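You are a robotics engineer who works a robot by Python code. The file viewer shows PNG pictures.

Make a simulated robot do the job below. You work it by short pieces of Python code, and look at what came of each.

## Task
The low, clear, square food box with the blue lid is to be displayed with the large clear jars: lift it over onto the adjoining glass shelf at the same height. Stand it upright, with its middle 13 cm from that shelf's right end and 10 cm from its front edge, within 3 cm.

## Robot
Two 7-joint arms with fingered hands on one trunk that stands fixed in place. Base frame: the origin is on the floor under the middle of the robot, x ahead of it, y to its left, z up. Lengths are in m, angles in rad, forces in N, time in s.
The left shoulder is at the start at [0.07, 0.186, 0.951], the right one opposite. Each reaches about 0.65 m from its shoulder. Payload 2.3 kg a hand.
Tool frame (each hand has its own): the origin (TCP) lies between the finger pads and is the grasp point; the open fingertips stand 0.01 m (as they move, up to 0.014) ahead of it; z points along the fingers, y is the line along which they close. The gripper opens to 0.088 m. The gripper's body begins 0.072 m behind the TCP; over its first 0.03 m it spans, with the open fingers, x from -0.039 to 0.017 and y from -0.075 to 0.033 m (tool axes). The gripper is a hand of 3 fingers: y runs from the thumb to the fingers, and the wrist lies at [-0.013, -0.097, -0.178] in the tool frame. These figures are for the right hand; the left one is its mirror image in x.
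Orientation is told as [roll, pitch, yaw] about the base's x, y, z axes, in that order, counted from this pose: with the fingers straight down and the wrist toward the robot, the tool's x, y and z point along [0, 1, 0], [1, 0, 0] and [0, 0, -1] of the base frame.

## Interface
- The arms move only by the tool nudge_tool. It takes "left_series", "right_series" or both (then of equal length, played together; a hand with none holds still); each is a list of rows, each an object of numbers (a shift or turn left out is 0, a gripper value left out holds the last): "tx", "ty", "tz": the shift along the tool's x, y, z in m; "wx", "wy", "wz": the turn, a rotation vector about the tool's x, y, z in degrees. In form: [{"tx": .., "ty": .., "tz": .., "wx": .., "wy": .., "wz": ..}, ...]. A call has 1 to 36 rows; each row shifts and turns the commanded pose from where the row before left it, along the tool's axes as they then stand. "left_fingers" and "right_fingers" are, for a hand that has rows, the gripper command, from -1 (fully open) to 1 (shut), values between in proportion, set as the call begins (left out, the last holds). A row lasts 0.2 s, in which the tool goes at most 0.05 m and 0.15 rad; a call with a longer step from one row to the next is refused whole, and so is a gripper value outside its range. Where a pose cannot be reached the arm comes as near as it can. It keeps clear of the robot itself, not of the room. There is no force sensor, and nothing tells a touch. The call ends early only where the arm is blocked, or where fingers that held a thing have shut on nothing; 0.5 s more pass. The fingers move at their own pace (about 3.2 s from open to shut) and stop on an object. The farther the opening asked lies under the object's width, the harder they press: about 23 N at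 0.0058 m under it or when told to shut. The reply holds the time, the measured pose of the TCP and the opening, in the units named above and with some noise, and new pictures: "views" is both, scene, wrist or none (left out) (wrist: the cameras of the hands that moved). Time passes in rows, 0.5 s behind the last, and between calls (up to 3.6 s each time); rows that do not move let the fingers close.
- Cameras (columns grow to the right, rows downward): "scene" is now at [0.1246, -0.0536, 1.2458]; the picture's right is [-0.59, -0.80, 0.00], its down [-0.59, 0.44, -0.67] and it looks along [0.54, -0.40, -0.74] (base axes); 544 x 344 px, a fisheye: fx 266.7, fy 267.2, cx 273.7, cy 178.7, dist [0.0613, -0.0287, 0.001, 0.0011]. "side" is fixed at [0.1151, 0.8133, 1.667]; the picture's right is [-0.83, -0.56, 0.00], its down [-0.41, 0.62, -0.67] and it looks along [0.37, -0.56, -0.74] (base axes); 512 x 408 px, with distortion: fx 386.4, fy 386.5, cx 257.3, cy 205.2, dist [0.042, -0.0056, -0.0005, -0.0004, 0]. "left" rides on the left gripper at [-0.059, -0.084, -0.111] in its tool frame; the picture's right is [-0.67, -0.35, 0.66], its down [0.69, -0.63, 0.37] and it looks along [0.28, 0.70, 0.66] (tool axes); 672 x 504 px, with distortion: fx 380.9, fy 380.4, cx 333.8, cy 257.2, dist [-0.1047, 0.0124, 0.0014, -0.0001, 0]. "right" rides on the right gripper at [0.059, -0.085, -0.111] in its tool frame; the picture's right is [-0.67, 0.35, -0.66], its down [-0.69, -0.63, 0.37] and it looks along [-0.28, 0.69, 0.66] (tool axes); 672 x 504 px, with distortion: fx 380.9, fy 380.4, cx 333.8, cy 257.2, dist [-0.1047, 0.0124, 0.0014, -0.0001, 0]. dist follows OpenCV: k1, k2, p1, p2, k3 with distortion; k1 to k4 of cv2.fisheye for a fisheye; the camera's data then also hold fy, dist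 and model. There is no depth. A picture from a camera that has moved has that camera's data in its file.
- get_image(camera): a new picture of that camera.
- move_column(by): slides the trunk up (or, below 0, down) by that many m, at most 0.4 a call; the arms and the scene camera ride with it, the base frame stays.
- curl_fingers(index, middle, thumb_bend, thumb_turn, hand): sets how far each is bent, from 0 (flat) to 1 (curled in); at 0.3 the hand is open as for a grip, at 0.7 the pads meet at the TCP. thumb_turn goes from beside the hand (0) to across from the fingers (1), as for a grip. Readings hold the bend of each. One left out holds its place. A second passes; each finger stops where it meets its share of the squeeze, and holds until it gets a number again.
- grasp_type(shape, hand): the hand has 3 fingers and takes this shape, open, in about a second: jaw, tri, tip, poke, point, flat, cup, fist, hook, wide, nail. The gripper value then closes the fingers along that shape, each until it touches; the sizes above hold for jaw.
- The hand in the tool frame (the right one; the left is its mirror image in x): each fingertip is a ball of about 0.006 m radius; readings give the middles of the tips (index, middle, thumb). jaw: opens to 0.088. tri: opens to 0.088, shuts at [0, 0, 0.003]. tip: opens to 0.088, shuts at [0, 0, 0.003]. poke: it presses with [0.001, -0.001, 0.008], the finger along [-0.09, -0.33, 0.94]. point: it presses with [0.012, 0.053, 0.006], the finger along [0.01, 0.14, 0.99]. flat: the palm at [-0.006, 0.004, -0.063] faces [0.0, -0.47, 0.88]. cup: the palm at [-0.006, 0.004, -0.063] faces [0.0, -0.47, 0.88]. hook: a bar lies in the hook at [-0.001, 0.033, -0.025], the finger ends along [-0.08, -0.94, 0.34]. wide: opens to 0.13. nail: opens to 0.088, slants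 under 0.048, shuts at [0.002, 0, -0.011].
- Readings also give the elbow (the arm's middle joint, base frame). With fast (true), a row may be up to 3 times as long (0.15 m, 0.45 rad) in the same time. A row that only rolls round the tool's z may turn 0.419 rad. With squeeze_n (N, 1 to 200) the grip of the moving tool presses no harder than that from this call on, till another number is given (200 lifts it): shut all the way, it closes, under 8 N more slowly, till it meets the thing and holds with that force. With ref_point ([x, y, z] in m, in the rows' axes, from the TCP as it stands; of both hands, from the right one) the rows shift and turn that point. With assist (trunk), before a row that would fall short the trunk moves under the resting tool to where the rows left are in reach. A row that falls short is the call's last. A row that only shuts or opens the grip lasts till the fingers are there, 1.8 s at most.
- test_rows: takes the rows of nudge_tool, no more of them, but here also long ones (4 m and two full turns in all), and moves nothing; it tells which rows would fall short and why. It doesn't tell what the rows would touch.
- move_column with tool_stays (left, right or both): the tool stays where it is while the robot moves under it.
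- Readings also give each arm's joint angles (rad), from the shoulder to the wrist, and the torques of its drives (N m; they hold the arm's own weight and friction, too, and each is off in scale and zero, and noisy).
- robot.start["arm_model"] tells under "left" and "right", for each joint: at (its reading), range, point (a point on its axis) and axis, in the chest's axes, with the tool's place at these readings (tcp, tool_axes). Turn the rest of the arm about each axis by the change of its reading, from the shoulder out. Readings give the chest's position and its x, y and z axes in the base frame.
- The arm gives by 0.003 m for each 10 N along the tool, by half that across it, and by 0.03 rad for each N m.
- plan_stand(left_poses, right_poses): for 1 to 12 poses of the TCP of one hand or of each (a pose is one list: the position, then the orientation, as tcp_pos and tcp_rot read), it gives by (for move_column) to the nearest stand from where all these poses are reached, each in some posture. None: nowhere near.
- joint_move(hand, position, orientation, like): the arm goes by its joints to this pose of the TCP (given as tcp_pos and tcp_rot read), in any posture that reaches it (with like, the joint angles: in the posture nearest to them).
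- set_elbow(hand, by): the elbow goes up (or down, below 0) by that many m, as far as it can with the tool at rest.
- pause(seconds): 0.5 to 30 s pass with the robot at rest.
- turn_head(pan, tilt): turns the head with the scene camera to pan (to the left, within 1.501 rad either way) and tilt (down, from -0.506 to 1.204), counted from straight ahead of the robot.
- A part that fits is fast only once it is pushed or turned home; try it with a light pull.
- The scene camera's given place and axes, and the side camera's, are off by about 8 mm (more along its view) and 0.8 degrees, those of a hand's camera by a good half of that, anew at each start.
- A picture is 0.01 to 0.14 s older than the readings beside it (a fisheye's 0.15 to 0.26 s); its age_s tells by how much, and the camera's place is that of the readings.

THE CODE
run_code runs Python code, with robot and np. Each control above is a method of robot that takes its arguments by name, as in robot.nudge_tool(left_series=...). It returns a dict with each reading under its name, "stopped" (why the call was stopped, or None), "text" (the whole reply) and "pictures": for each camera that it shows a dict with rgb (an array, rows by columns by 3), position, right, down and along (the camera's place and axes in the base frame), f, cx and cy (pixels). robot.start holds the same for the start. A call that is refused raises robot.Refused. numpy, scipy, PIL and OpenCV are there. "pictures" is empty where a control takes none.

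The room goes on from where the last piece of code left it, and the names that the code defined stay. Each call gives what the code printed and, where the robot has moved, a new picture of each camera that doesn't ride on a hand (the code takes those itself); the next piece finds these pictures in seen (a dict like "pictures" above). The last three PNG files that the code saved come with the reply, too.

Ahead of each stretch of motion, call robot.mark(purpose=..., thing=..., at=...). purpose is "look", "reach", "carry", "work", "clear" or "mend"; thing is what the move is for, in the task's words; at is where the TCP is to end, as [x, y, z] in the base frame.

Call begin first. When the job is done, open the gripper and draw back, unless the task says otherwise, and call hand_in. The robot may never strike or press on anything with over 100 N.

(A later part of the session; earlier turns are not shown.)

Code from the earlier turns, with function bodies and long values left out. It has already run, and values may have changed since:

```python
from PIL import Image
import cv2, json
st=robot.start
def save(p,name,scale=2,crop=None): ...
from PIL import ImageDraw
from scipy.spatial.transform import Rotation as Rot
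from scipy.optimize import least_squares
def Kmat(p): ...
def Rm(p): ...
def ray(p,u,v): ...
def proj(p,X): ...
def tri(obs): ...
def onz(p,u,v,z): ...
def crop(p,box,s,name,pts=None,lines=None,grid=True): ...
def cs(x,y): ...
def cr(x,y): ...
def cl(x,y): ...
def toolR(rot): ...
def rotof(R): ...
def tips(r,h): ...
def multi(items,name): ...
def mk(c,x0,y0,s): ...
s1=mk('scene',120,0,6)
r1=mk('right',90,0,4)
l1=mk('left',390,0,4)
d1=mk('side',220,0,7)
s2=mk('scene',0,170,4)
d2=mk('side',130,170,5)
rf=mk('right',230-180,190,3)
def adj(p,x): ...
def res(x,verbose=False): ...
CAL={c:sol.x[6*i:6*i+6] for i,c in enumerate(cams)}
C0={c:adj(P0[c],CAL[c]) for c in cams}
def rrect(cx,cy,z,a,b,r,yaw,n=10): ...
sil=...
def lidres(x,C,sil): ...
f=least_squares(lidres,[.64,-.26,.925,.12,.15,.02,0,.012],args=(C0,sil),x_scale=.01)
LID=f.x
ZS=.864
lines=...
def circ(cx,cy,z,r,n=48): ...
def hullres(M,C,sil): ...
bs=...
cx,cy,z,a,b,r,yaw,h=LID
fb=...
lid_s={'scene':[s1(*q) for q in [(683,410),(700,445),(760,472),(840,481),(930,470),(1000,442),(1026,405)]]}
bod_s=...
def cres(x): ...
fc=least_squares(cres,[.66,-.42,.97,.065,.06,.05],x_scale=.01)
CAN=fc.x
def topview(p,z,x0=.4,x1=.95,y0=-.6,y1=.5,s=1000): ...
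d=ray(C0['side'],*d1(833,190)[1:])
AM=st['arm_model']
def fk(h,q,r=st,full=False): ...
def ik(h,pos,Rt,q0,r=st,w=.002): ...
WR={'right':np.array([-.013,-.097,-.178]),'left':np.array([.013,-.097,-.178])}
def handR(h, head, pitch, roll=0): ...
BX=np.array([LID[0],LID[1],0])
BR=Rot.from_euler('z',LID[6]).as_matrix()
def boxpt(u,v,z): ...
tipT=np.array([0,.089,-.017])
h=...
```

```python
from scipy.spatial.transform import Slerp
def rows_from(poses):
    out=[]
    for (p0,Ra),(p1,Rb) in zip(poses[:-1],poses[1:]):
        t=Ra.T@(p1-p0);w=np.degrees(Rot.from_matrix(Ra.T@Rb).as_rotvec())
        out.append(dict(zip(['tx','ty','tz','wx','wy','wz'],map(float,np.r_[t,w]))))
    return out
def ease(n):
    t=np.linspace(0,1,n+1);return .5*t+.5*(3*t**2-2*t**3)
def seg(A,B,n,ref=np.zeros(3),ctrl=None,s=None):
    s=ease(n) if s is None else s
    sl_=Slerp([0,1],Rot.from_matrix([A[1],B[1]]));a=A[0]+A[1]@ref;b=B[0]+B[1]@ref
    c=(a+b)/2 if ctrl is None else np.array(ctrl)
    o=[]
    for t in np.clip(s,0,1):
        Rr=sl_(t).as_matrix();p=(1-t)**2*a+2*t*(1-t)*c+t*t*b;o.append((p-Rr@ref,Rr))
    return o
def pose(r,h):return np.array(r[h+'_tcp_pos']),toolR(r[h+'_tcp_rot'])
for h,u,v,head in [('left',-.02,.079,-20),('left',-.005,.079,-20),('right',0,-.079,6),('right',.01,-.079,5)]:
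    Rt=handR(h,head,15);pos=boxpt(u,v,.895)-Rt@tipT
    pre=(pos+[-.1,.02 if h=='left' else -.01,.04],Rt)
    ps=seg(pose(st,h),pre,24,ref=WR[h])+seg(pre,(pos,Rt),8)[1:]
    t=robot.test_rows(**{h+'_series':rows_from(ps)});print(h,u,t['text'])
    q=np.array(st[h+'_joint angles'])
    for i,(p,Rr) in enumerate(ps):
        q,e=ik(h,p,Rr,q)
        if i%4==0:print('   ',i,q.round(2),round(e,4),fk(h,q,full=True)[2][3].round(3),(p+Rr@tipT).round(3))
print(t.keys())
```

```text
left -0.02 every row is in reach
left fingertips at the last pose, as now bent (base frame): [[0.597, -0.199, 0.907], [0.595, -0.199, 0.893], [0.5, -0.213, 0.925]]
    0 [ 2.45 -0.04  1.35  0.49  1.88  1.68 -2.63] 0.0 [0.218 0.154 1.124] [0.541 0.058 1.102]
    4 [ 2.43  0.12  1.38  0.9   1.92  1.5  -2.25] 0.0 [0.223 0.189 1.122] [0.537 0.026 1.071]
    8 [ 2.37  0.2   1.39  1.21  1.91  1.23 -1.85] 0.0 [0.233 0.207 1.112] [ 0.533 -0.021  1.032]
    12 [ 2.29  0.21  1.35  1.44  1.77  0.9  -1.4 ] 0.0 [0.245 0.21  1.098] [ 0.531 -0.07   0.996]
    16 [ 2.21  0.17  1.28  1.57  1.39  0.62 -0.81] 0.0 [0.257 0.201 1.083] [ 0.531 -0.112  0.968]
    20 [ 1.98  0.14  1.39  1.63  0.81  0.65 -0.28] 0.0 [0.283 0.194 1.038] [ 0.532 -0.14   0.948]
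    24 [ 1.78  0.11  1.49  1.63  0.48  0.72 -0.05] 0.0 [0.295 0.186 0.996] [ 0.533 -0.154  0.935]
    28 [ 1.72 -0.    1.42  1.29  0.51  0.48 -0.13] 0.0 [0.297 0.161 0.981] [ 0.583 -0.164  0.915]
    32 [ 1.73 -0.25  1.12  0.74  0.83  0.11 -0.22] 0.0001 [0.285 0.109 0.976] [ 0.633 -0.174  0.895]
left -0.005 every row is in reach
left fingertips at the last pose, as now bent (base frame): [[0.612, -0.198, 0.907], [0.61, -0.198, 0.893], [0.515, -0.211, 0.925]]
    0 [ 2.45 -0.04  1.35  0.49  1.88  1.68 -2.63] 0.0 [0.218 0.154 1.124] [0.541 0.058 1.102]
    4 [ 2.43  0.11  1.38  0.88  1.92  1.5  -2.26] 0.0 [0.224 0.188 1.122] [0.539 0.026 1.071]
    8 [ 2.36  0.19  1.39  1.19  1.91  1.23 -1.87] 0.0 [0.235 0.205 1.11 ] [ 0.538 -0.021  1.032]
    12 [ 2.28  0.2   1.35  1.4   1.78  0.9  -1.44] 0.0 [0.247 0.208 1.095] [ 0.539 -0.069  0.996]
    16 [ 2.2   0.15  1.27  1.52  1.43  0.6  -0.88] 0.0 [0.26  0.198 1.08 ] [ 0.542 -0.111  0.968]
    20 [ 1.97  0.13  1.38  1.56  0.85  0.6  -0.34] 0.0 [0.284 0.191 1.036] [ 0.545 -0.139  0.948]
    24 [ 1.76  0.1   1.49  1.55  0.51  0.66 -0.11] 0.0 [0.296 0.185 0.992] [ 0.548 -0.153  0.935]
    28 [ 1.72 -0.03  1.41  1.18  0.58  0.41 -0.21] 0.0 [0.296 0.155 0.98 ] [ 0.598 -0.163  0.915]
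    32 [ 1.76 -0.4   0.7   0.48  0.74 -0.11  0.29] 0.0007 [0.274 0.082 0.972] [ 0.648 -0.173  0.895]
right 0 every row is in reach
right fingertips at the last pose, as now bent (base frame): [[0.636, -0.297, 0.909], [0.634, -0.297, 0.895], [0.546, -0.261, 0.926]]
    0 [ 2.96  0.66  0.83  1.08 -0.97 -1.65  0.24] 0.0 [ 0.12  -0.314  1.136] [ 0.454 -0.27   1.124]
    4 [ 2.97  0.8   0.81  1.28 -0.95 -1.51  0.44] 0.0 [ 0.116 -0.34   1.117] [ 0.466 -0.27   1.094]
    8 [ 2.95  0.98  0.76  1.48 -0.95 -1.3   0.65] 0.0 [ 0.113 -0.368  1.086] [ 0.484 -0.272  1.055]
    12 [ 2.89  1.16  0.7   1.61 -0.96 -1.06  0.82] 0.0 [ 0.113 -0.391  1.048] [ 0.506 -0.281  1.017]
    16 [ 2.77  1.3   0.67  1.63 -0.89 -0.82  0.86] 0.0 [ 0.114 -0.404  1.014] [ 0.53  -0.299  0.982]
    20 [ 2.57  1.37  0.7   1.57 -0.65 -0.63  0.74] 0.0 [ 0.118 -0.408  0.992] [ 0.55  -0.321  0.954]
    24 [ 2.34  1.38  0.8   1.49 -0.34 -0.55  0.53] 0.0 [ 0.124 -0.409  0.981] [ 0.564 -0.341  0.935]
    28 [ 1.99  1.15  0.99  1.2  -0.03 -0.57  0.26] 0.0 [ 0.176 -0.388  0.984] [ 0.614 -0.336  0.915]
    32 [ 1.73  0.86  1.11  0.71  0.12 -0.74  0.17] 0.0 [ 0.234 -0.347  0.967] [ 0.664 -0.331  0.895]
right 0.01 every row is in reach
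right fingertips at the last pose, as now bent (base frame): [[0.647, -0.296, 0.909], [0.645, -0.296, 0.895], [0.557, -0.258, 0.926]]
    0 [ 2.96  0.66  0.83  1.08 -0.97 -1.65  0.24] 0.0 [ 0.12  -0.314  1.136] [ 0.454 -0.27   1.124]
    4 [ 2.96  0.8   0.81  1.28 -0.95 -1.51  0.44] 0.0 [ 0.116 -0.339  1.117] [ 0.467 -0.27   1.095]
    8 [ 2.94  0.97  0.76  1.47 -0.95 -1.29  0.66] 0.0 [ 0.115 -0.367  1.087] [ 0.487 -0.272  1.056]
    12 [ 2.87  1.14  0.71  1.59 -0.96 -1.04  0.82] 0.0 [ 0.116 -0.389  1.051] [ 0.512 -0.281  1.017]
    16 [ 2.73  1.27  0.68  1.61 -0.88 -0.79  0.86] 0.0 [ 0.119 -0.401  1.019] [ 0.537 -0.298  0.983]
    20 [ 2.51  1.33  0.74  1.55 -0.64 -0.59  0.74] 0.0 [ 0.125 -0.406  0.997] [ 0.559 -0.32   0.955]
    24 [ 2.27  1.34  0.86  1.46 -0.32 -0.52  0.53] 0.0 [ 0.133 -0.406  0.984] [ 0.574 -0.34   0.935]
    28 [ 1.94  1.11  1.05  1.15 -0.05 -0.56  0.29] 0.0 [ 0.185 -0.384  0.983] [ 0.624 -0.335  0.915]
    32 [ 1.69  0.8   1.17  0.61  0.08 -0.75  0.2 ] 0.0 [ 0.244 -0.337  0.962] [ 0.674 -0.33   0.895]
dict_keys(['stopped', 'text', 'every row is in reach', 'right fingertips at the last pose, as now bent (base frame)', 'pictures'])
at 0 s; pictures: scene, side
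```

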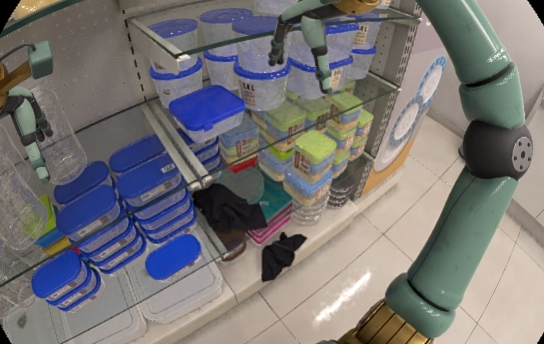

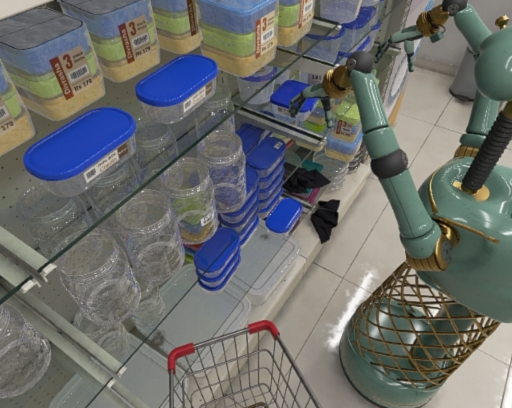

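```python
robot.mark(purpose='reach',thing='square food box with the blue lid',at=[0.59,-0.281,0.913])
r=robot.grasp_type(shape='flat',hand='right')
r=robot.grasp_type(shape='flat',hand='left')
print(r['text'])
def snap(c,n=2):
    ims=[]
    for i in range(n):
        g=robot.get_image(camera=c); ims.append(g['pictures'][c]['rgb'].astype(float))
    p=dict(g['pictures'][c]); p['rgb']=np.mean(ims,0).astype(np.uint8)
    return adj(p,CAL[c])
pl,pr=snap('left'),snap('right')
Image.fromarray(np.hstack([pl['rgb'],pr['rgb']])).save('a.png')
print(robot.get_image(camera='left')['text'])
```

```text
time: 1.8
left_tcp_pos: [0.4517, 0.0584, 1.085]
left_tcp_rot: [0.003, 0.002, 0.0]
left_opening: 0.0001
left_shape: flat
left_bend: [0.0, 0.03, 0.34, 0.19]
left_fingertips: [[-0.0098, 0.0808, -0.0197], [0.0085, 0.0845, -0.0121], [-0.0405, 0.043, -0.0378]]
left_joint angles: [2.471, -0.005, 1.354, 0.552, 1.887, 1.676, -2.597]
left_joint torques: [5.85, 0.64, 1.09, -0.63, -0.17, -0.57, 0.12]
left_elbow: [0.2154, 0.1648, 1.1274]
right_tcp_pos: [0.3649, -0.2703, 1.1074]
right_tcp_rot: [0.005, 0.002, -0.001]
right_opening: 0.0
right_shape: flat
right_bend: [0.01, 0.0, 0.7, 0.0]
right_fingertips: [[0.0098, 0.0776, -0.0171], [-0.0099, 0.0893, -0.0159], [0.0341, 0.0469, -0.0389]]
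right_joint angles: [2.969, 0.656, 0.836, 1.082, -0.97, -1.663, 0.237]
right_joint torques: [2.97, -2.97, 1.53, -1.6, -0.12, 0.31, 0.03]
right_elbow: [0.1151, -0.3121, 1.1363]
trunk travel left (down, up): [-0.509, 0.331]
chest position: [0.0037, -0.003, 0.9512]
chest axes: [[1.0, 0.0, -0.004], [0.0, 1.0, 0.0019], [0.004, -0.0019, 1.0]]
head pan, tilt: [-0.635, 0.826]
taken
at 2 s; pictures: scene, side, a.png
```

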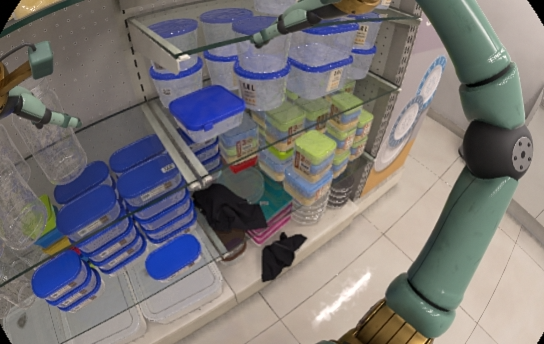

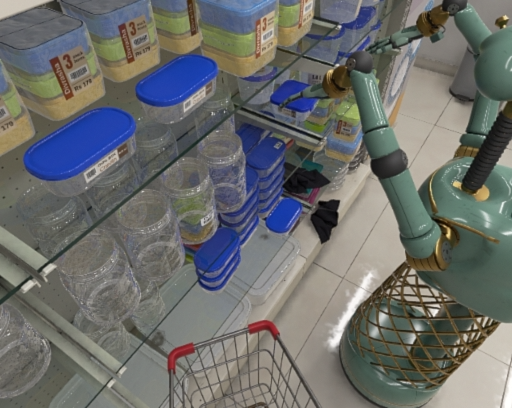

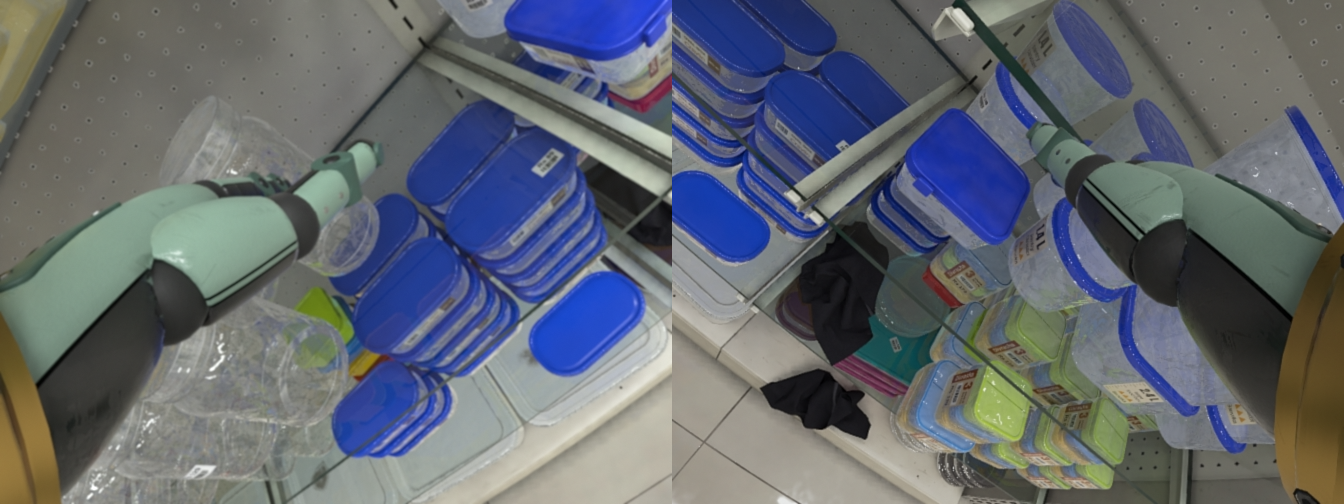

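```python
FT={'right':np.array(r['right_fingertips'])};FT['left']=FT['right']*[-1,1,1]
def wall_v(z): return LID[4]/2-(0.0035+(0.914-z)*0.2)
def tobox(X): return (np.atleast_2d(X)-BX)@BR
def gaps(h,P,ft=None):
    T=tobox(P[0]+(FT[h] if ft is None else ft)@P[1].T);sg=1 if h=='left' else -1
    return sg*T[:,1]-wall_v(T[:,2])-.006,T
def graspP(h,head,pitch,u,z,gap):
    sg=1 if h=='left' else -1
    def mkP(roll):
        Rt=handR(h,head,pitch,roll);return boxpt(u,sg*(wall_v(z)+.006+gap),z)-Rt@FT[h][:2].mean(0),Rt
    ro=least_squares(lambda x:np.diff(gaps(h,mkP(x[0]))[0][:2])*1000,[0.]).x[0]
    return mkP(ro),ro
def spheres(h):
    m=np.array([1 if h=='right' else -1,1,1])
    Sx=[(t,.008) for t in FT['right']]+[([.008,.06,-.03],.011),([-.01,.06,-.03],.011),([.008,.03,-.06],.014),([-.012,.03,-.06],.014),([-.01,-.01,-.085],.028),([-.012,-.04,-.105],.036),([-.013,-.064,-.134],.042),([-.013,-.097,-.178],.042),([.059,-.085,-.111],.03),([.028,0,-.065],.018)]
    return np.array([np.array(c)*m for c,_ in Sx]),np.array([q for _,q in Sx])
def dbox(X,lo,hi):
    d=np.maximum(np.array(lo)-X,X-np.array(hi));return np.linalg.norm(np.maximum(d,0),axis=1)+np.minimum(d.max(1),0)
def dcyl(X,c,rad,z0,z1):
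    d=np.c_[np.linalg.norm(X[:,:2]-c,axis=1)-rad,np.maximum(z0-X[:,2],X[:,2]-z1)];return np.linalg.norm(np.maximum(d,0),axis=1)+np.minimum(d.max(1),0)
OB={'glass':lambda X:dbox(X,[.49,-1,.85],[.9,1,.866]),'upR':lambda X:dbox(X,[.488,-1,1.11],[.9,-.148,1.128]),'brk':lambda X:dbox(X,[.488,-.175,1.07],[.9,-.148,1.12]),'upL':lambda X:dbox(X,[.488,-.15,1.2],[.9,1,1.25]),
'can':lambda X:np.minimum(dcyl(X,CAN[:2],.067,.86,.93),dcyl(X,CAN[:2],.076,.93,1.1)),'jar1':lambda X:dcyl(X,[.735,.12],.062,.86,1.08),'jar2':lambda X:dcyl(X,[.61,.243],.062,.86,1.08)}
def clear(h,ps):
    c,rad=spheres(h);return {k:round(float(min((f(p+c@Rr.T)-rad).min() for p,Rr in ps)),3) for k,f in OB.items()}
GP={'left':(-20,17,-.018,.893),'right':(8,19,-.002,.893)}
PRE={};path1={}
for h in GP:
    G,ro=graspP(h,*GP[h],.008);W=G[0]+G[1]@WR[h];sh=fk(h,r[h+'_joint angles'],r,full=True)[2][1]
    print(h,'roll',round(ro,1),G[0].round(3),'W',W.round(3),np.linalg.norm(W-sh).round(4));print(gaps(h,G))
    PRE[h]=(G[0]+BR@[-.09,.008 if h=='left' else -.002,.018],G[1])
    A=pose(r,h);a_=A[0]+A[1]@WR[h];b_=PRE[h][0]+PRE[h][1]@WR[h]
    path1[h]=seg(A,PRE[h],18,ref=WR[h],ctrl=(a_+b_)/2+[-.02,0,-.01])
    p2=seg(PRE[h],G,7)
    print(clear(h,path1[h]),clear(h,p2))
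    rw=rows_from(path1[h]);print(max(np.linalg.norm([x['tx'],x['ty'],x['tz']]) for x in rw),max(np.radians(np.linalg.norm([x['wx'],x['wy'],x['wz']])) for x in rw))
    GP[h]=GP[h]; globals()['full_'+h]=path1[h]+p2[1:]+seg(G,graspP(h,*GP[h],-.008)[0],4)[1:]
print(robot.test_rows(left_series=rows_from(full_left),right_series=rows_from(full_right))['text'])
```

```text
left roll -20.9 [ 0.564 -0.196  0.931] W [ 0.431 -0.042  0.931] 0.4269
(array([0.008     , 0.008     , 0.02577932]), array([[-0.01950689,  0.0874779 ,  0.90415168],
       [-0.01649311,  0.08301723,  0.88184832],
       [-0.04121911,  0.11145942,  0.93516274]]))
{'glass': 0.026, 'upR': 0.088, 'brk': 0.062, 'upL': 0.027, 'can': 0.208, 'jar1': 0.132, 'jar2': 0.12} {'glass': 0.008, 'upR': 0.094, 'brk': 0.062, 'upL': 0.166, 'can': 0.183, 'jar1': 0.22, 'jar2': 0.232}
0.02527601711505765 0.1267427230962158
right roll -24.7 [ 0.601 -0.296  0.936] W [ 0.437 -0.416  0.936] 0.433
(array([0.008     , 0.008     , 0.01825352]), array([[-3.77694518e-03, -8.74702366e-02,  9.04113378e-01],
       [-2.23054821e-04, -8.30248852e-02,  8.81886622e-01],
       [-3.14538225e-02, -1.03954284e-01,  9.35266013e-01]]))
{'glass': 0.026, 'upR': 0.024, 'brk': 0.075, 'upL': 0.119, 'can': 0.048, 'jar1': 0.388, 'jar2': 0.444} {'glass': 0.008, 'upR': 0.07, 'brk': 0.193, 'upL': 0.277, 'can': -0.002, 'jar1': 0.39, 'jar2': 0.508}
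0.015610383801297452 0.1349196241457313
every row is in reach
left fingertips at the last pose, as now bent (base frame): [[0.635, -0.18, 0.905], [0.633, -0.19, 0.887], [0.609, -0.159, 0.945]]
right fingertips at the last pose, as now bent (base frame): [[0.66, -0.323, 0.906], [0.663, -0.319, 0.884], [0.634, -0.342, 0.937]]
at 2 s; pictures: scene, side
```

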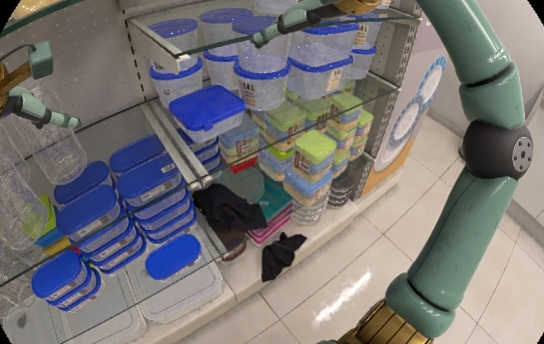

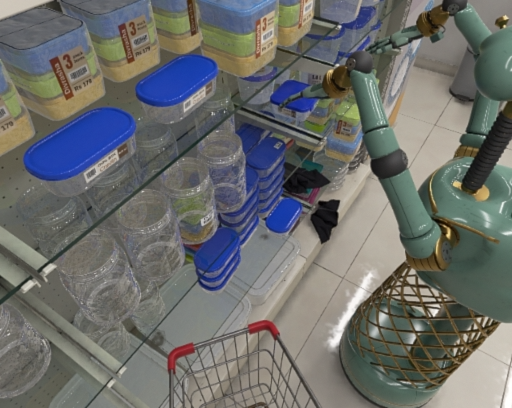

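```python
robot.mark(purpose='reach',thing='square food box with the blue lid',at=[float(x) for x in PRE['right'][0]])
r=robot.nudge_tool(left_series=rows_from(path1['left']),right_series=rows_from(path1['right']))
CMD=dict(PRE)
print(r['text'])
def report(r):
    for h in ['left','right']:
        p,Rr=pose(r,h);print(h,'err',((p-CMD[h][0])*1000).round(1),np.degrees(Rot.from_matrix(Rr@CMD[h][1].T).as_rotvec()).round(2),'tips',tips(r,h).round(4).tolist())
report(r)
ps_,pl,pr=snap('scene'),snap('left'),snap('right')
def boxlines(c=LID[:2],yaw=LID[6],dz=0):
    return [rrect(*c,LID[2]+dz,*LID[3:6],yaw),rrect(*c,LID[2]-LID[7]+dz,*LID[3:6],yaw),rrect(*c,ZS+dz,LID[3]-.028,LID[4]-.028,.016,yaw)]
allt=np.r_[tips(r,'left'),tips(r,'right')]
crop(ps_,(90,50,330,250),5,'a.png',pts=allt,lines=boxlines())
crop(pl,(0,0,672,504),2,'b.png',pts=allt,lines=boxlines())
crop(pr,(0,0,672,504),2,'c.png',pts=allt,lines=boxlines())
```

```text
time: 6.8
left_tcp_pos: [0.4706, -0.1933, 0.9503]
left_tcp_rot: [-1.75, 0.431, 0.154]
left_opening: 0.0001
left_shape: flat
left_bend: [0.02, 0.01, 0.32, 0.0]
left_fingertips: [[-0.01, 0.0788, -0.0166], [0.0091, 0.0885, -0.0151], [-0.0339, 0.0483, -0.0398]]
left_joint angles: [1.627, 0.044, 1.511, 1.559, 0.169, 0.75, 0.403]
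left_joint torques: [6.64, -0.47, 3.42, -0.08, -0.32, -0.16, 0.01]
left_elbow: [0.2965, 0.1728, 0.9642]
right_tcp_pos: [0.5117, -0.3051, 0.9557]
right_tcp_rot: [1.795, 0.487, -0.372]
right_opening: 0.0
right_shape: flat
right_bend: [0.01, 0.0, 0.71, 0.0]
right_fingertips: [[0.01, 0.0794, -0.0183], [-0.0099, 0.0893, -0.0159], [0.0346, 0.047, -0.0404]]
right_joint angles: [1.988, 1.386, 1.098, 1.449, -0.082, -0.492, 0.635]
right_joint torques: [4.17, -2.89, 2.84, -0.06, 0.13, 0.1, -0.04]
right_elbow: [0.1324, -0.4088, 0.9655]
left joints allow a turn about the tool's z of: [1.745, -0.524]
right joints allow a turn about the tool's z of: [0.873, -0.175]
trunk travel left (down, up): [-0.509, 0.331]
chest position: [0.0041, -0.0027, 0.9519]
chest axes: [[1.0, 0.0, -0.0047], [0.0, 1.0, 0.0035], [0.0047, -0.0035, 1.0]]
head pan, tilt: [-0.635, 0.826]
left err [-2.9  0.5  1.7] [ 0.05 -0.03 -0.18] tips [[0.5414, -0.164, 0.9236], [0.5432, -0.1686, 0.9027], [0.5179, -0.1402, 0.954]]
right err [-0.  -0.8  1.9] [-0.08 -0.34 -0.27] tips [[0.5723, -0.3503, 0.9236], [0.5746, -0.3439, 0.9023], [0.5441, -0.3683, 0.9556]]
at 7 s; pictures: scene, side, a.png, b.png, c.png
```

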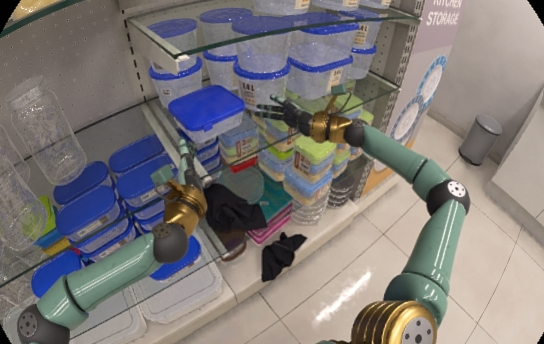

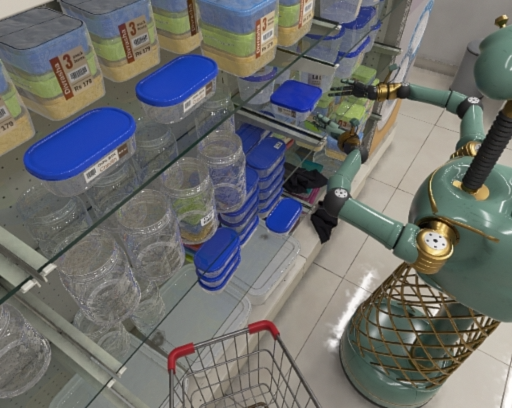

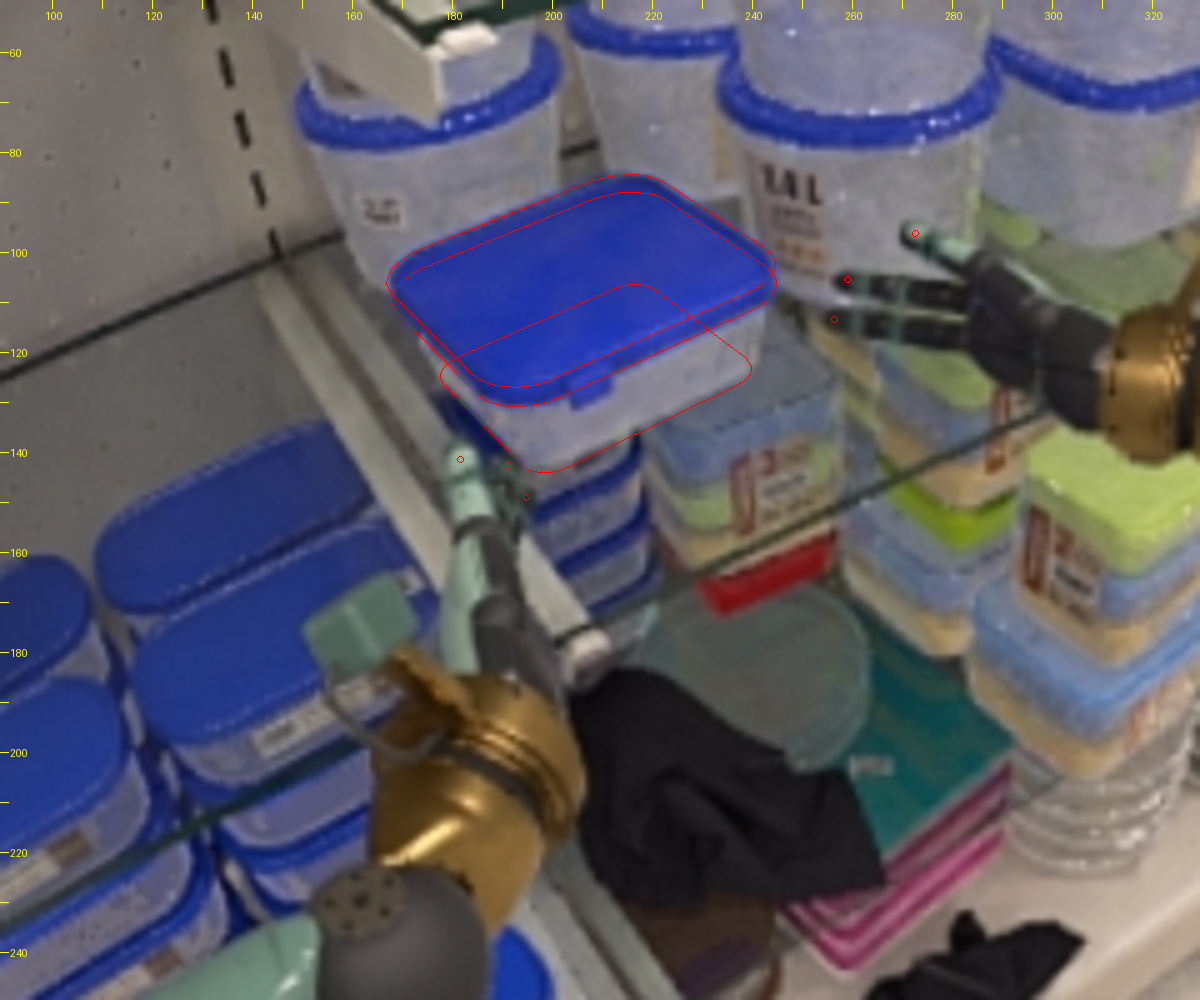

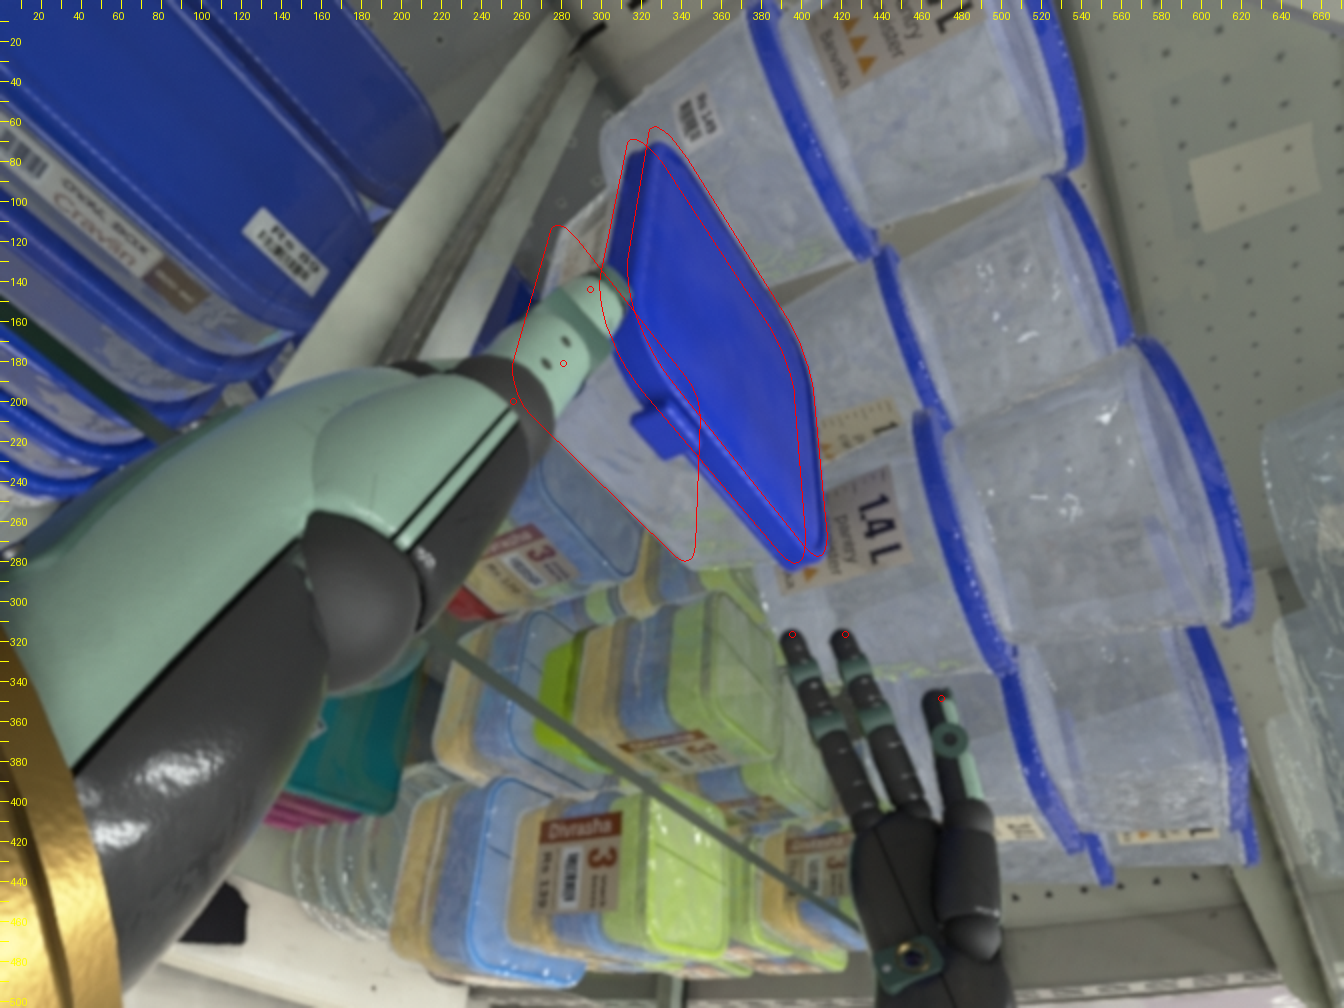

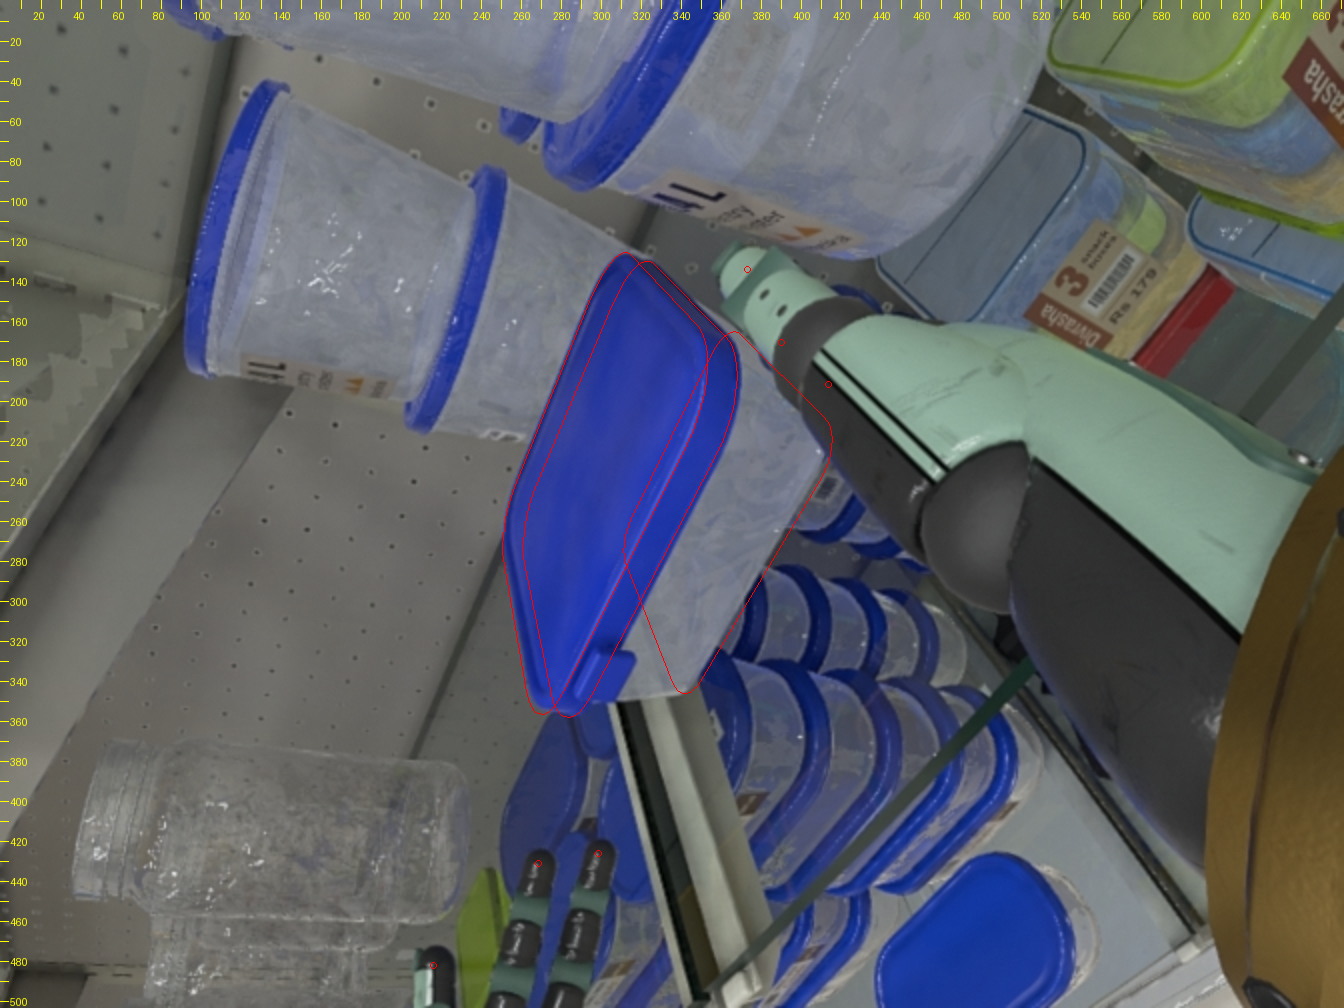

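```python
pd=snap('side')
C1={'l1':pl,'r1':pr,'s1':ps_,'d1':pd,'scene':C0['scene'],'right':C0['right'],'left':C0['left'],'side':C0['side']}
crop(pl,(240,55,430,300),5,'a.png');crop(pr,(235,110,430,370),5,'b.png');crop(pd,(255,65,345,135),12,'c.png',lines=boxlines())
```

```text
at 7 s; pictures: a.png, b.png, c.png
```

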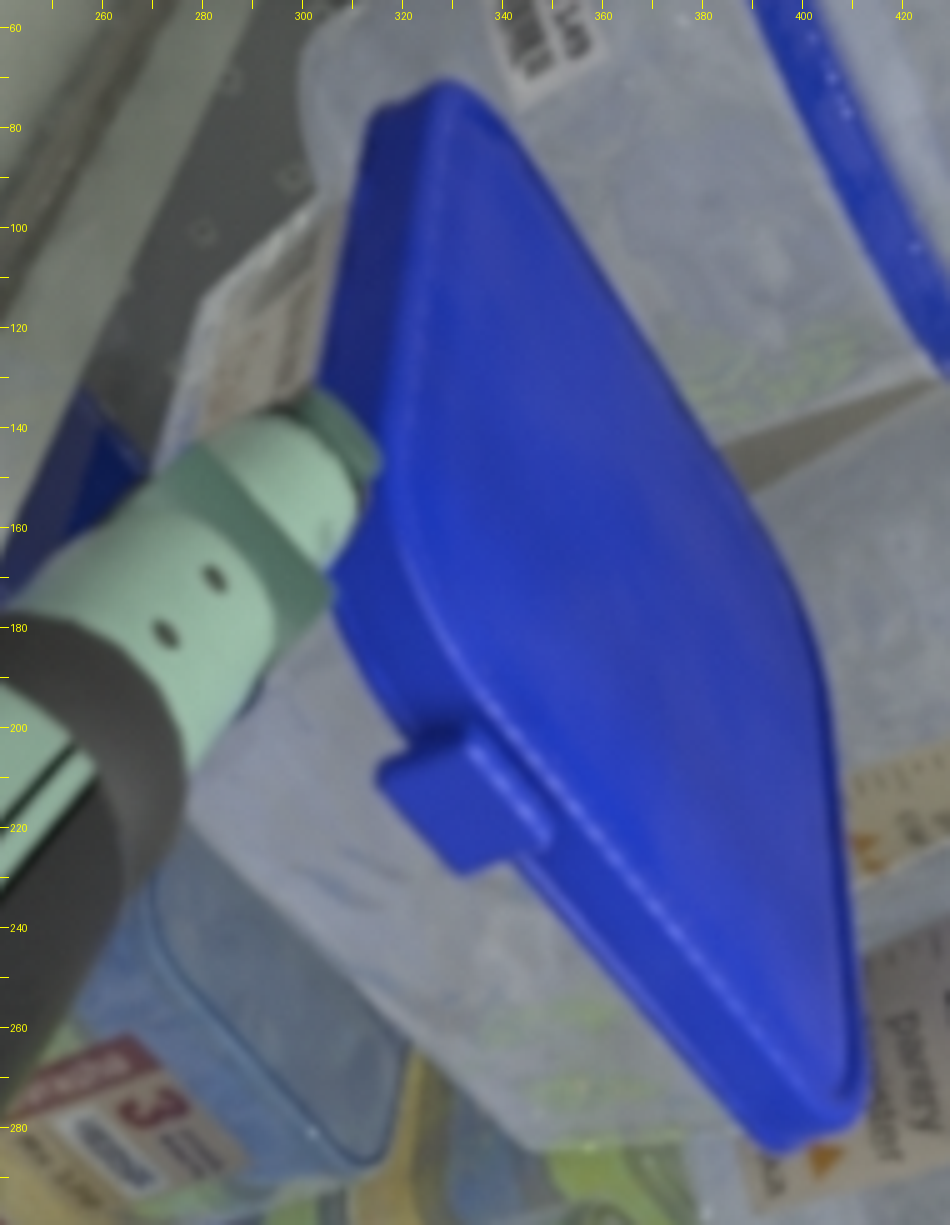

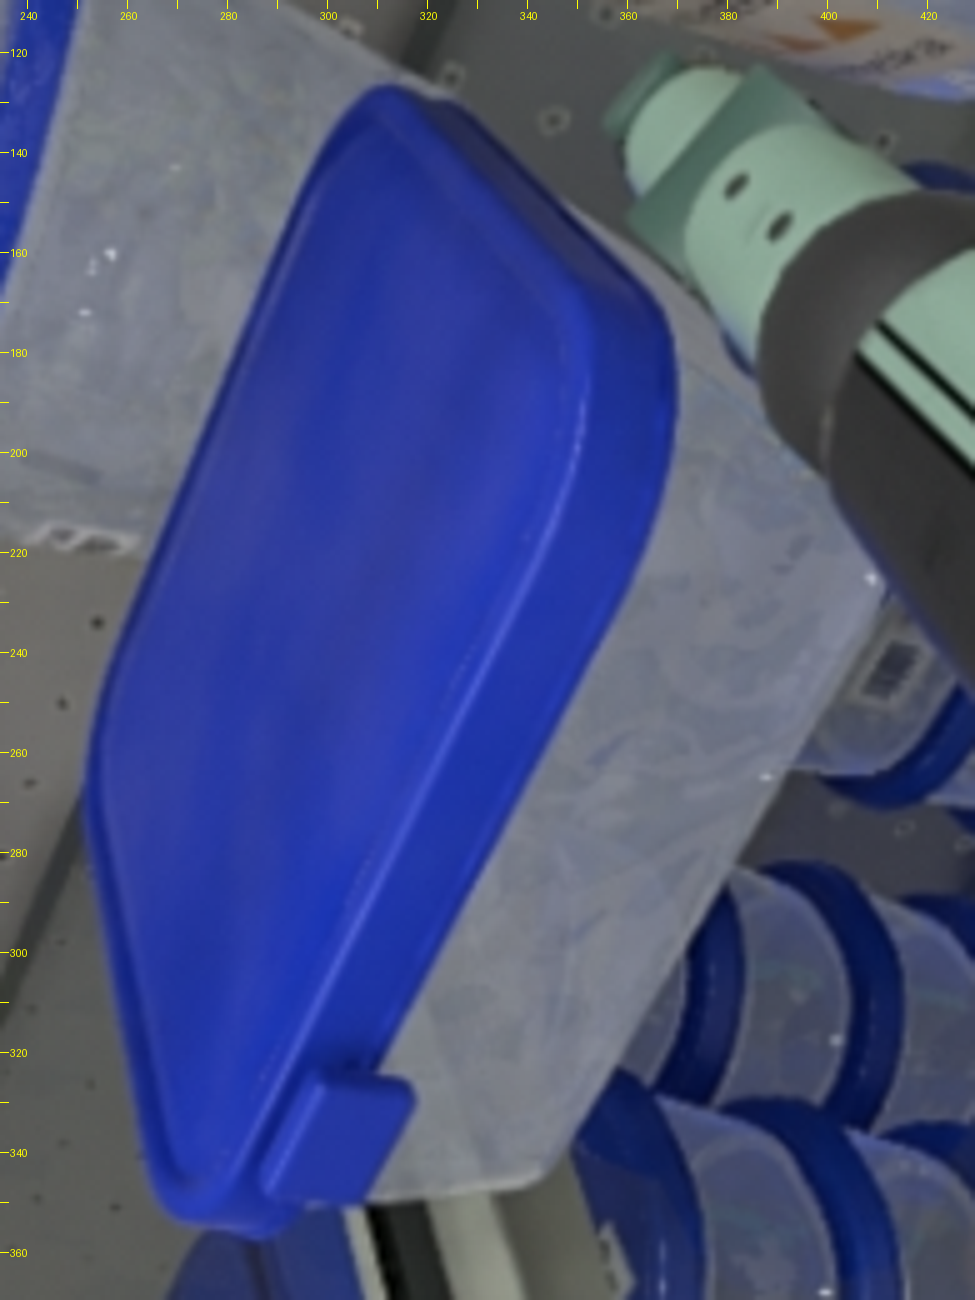

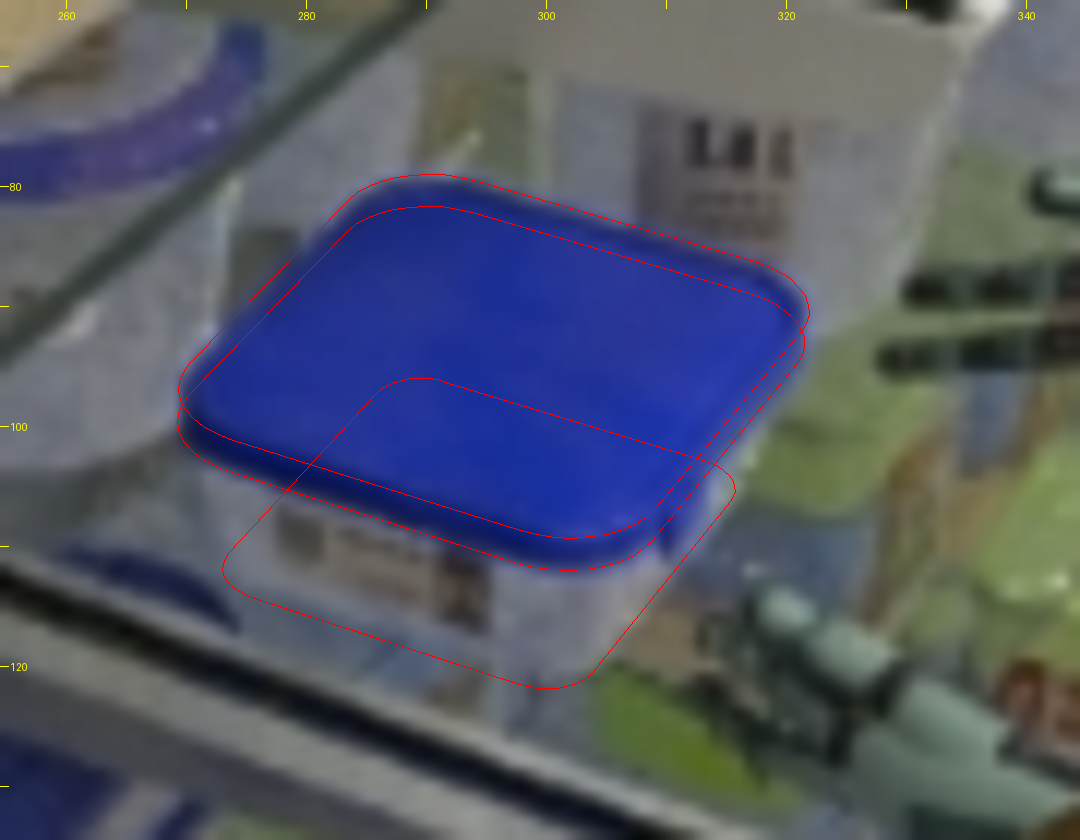

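```python
la=mk('l1',240,55,5);ra=mk('r1',235,110,5)
sil2=dict(sil)
sil2['l1']=[la(*q) for q in [(448,80),(485,100),(560,205),(700,420),(800,585),(830,680),(850,900),(867,1080),(850,1122),(778,1156),(742,1135),(620,985),(530,880),(385,705),(335,620),(322,360),(345,230),(370,120)]]
sil2['r1']=[ra(*q) for q in [(390,85),(350,108),(300,190),(200,445),(110,670),(84,790),(110,965),(150,1180),(180,1222),(258,1240),(400,1022),(520,795),(630,590),(678,400),(660,305),(560,198),(460,108)]]
bs2=dict(bs)
bs2['l1']=[la(*q) for q in [(305,200),(250,253),(200,300),(170,415),(200,838),(350,975),(500,1125),(540,1150),(620,1143),(710,1136)]]
bs2['r1']=[ra(*q) for q in [(380,1202),(460,1195),(535,1185),(570,1145),(680,960),(790,765),(880,605),(600,225),(660,275)]]
def allres(x):
    C=dict(C1);C['l1']=adj(C1['l1'],x[12:18]);C['r1']=adj(C1['r1'],x[18:24])
    cx,cy,z,a,b,r_,yaw,h=x[:8];i0,i1,rb,zs=x[8:12]
    M=np.r_[rrect(cx,cy,z-h,a-2*i0,b-2*i0,r_-i0,yaw),rrect(cx,cy,zs,a-2*i1,b-2*i1,rb,yaw)]
    sg=np.array([.001]*3+[.004]*3)
    return np.r_[lidres(x[:8],C,sil2)/.5,hullres(M,C,bs2)/.7,x[12:18]/sg,x[18:24]/sg]
f=least_squares(allres,np.r_[LID,.004,.014,.016,ZS,np.zeros(12)],x_scale=.01,loss='soft_l1')
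print(f.x[:12].round(4),np.degrees(f.x[6]),f.x[12:].round(4),np.std(f.fun))
FIT=f.x
# shelf front edge from the new views
def edge_res(x):
    o=[]
    for p,uv in [(pl,(300,381.5)),(pl,(228,327)),(pl,(420,459)),(pr,(510,334.5)),(pr,(380,472)),(C0['left'],l1(1000,868)[1:]),(C0['right'],r1(60,700)[1:]),(C0['right'],r1(400,1005)[1:]),(C0['side'],d2(150,768)[1:]),(C0['scene'],s2(150,378)[1:]),(C0['scene'],s1(860,890)[1:])]:
        d=ray(p,*uv);n=np.cross(d,[x[2],1,0]);n/=np.linalg.norm(n);o.append(n@(np.array([x[0],0,x[1]])-p['position'])*1000)
    return o
e=least_squares(edge_res,[.5,.86,0]);print(e.x,e.fun.round(1))
```

```text
[ 0.6591 -0.2519  0.9249  0.1469  0.1572  0.0289  0.0711  0.012   0.0034
  0.0122  0.0175  0.8682] 4.072608421250327 [ 0.0004 -0.0025 -0.0011  0.004  -0.0022 -0.0045 -0.0017 -0.0002  0.0007
 -0.0012  0.004   0.0034] 0.8809990819789933
[0.50072186 0.86017838 0.00418543] [ 3.4  1.2  1.7 -1.9 -0.1 -1.1  0.1 -1.7  0.3  0.3 -2.3]
at 7 s; pictures: none, as the robot has not moved
```

```python
LID=FIT[:8].copy();BX=np.array([LID[0],LID[1],0]);BR=Rot.from_euler('z',LID[6]).as_matrix()
def wall_v(z): return LID[4]/2-(0.0034+(0.913-z)*0.196)
FT={'right':np.array([[.0099,.0785,-.0177],[-.0099,.0893,-.0159],[.0343,.047,-.0397]]),'left':np.array([[-.01,.0788,-.0172],[.0095,.0889,-.0155],[-.034,.048,-.0398]])}
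OB['can']=lambda X:np.minimum(dcyl(X,CAN[:2],.069,.86,.964),dcyl(X,CAN[:2],.076,.964,1.1))
GP={'left':(-20,16,-.015,.8905),'right':(8,17,-.004,.8900)}
G={};path2={}
for h in GP:
    G[h],ro=graspP(h,*GP[h],.005 if h=='left' else .003)
    ctrl=G[h][0]+BR@[-.035,.007 if h=='left' else -.001,.002]
    path2[h]=seg(CMD[h],G[h],8,ctrl=ctrl)
    print(h,ro,clear(h,path2[h]),np.linalg.norm(G[h][0]+G[h][1]@WR[h]-fk(h,r[h+'_joint angles'],r,full=True)[2][1]))
    c,rad=spheres(h);print((OB['glass'](G[h][0]+c@G[h][1].T)-rad).round(3))
t=robot.test_rows(left_series=rows_from(path2['left']),right_series=rows_from(path2['right']));print(t['text'])
if 'every row is in reach' in t['text'] and all(min(clear(h,path2[h]).values())>.003 for h in GP):
    robot.mark(purpose='reach',thing='square food box with the blue lid',at=[float(x) for x in G['right'][0]])
    r=robot.nudge_tool(left_series=rows_from(path2['left']),right_series=rows_from(path2['right']))
    CMD=dict(G);print(r['text']);report(r)
    for h in GP:print(h,gaps(h,pose(r,h),np.array(r[h+'_fingertips'])))
    r_free=r
    ps_,pl,pr=snap('scene'),snap('left'),snap('right')
    allt=np.r_[tips(r,'left'),tips(r,'right')]
    crop(ps_,(90,50,330,250),5,'a.png',pts=allt,lines=boxlines())
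    crop(pl,(100,0,572,400),2,'b.png',pts=allt,lines=boxlines())
    crop(pr,(100,0,572,400),2,'c.png',pts=allt,lines=boxlines())
```

```text
left -17.77611289076274 {'glass': 0.005, 'upR': 0.096, 'brk': 0.062, 'upL': 0.172, 'can': 0.181, 'jar1': 0.221, 'jar2': 0.232} 0.4310854603117967
[0.027 0.005 0.059 0.028 0.011 0.032 0.014 0.014 0.013 0.014 0.04  0.101
 0.058]
right -21.532850222822674 {'glass': 0.005, 'upR': 0.079, 'brk': 0.187, 'upL': 0.276, 'can': 0.012, 'jar1': 0.385, 'jar2': 0.503} 0.42926020010595817
[0.027 0.005 0.058 0.028 0.012 0.033 0.015 0.015 0.015 0.014 0.04  0.102
 0.058]
every row is in reach
left fingertips at the last pose, as now bent (base frame): [[0.635, -0.169, 0.903], [0.638, -0.173, 0.882], [0.611, -0.147, 0.934]]
right fingertips at the last pose, as now bent (base frame): [[0.66, -0.334, 0.903], [0.662, -0.329, 0.881], [0.631, -0.351, 0.934]]
time: 9.7
left_tcp_pos: [0.5638, -0.1995, 0.9269]
left_tcp_rot: [-1.711, 0.39, 0.157]
left_opening: 0.0001
left_shape: flat
left_bend: [0.02, 0.01, 0.32, 0.0]
left_fingertips: [[-0.01, 0.0788, -0.0166], [0.0091, 0.0885, -0.0151], [-0.0339, 0.0483, -0.0398]]
left_joint angles: [1.588, -0.188, 1.401, 0.789, 0.197, 0.199, 0.353]
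left_joint torques: [7.27, -0.7, 2.17, -0.36, -0.09, -0.16, 0.02]
left_elbow: [0.2915, 0.1188, 0.9495]
right_tcp_pos: [0.5973, -0.2892, 0.9297]
right_tcp_rot: [1.76, 0.438, -0.366]
right_opening: 0.0
right_shape: flat
right_bend: [0.02, 0.0, 0.71, 0.0]
right_fingertips: [[0.0096, 0.0776, -0.0167], [-0.0099, 0.0893, -0.0159], [0.0346, 0.047, -0.0404]]
right_joint angles: [1.665, 0.923, 1.239, 0.798, 0.211, -0.689, 0.372]
right_joint torques: [5.68, -0.63, 2.2, -0.89, 0.33, -0.06, -0.05]
right_elbow: [0.2288, -0.3534, 0.96]
left joints allow a turn about the tool's z of: [0.175, 0.0]
right joints allow a turn about the tool's z of: [0.349, -0.698]
trunk travel left (down, up): [-0.509, 0.331]
chest position: [0.0058, -0.0039, 0.9509]
chest axes: [[1.0, 0.0, -0.006], [0.0, 1.0, 0.0034], [0.006, -0.0034, 1.0]]
head pan, tilt: [-0.635, 0.826]
left err [-1.3 -0.1  2.5] [ 0.   -0.07 -0.03] tips [[0.6358, -0.17, 0.904], [0.6383, -0.1739, 0.883], [0.6115, -0.1472, 0.9344]]
right err [0.3 0.4 1.3] [-0.06  0.08 -0.01] tips [[0.6589, -0.3323, 0.9025], [0.6629, -0.3291, 0.8803], [0.631, -0.3516, 0.9337]]
left (array([0.00384121, 0.00397516, 0.02232677]), array([[-0.01742599,  0.08328661,  0.90395392],
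       [-0.01521538,  0.07930723,  0.88296755],
       [-0.04005351,  0.10774734,  0.93443945]]))
right (array([0.00105143, 0.00243586, 0.01216713]), array([[-0.00595943, -0.0802083 ,  0.90248182],
       [-0.00177641, -0.07724738,  0.88031168],
       [-0.03518692, -0.09743483,  0.93365954]]))
at 10 s; pictures: scene, side, a.png, b.png, c.png
```

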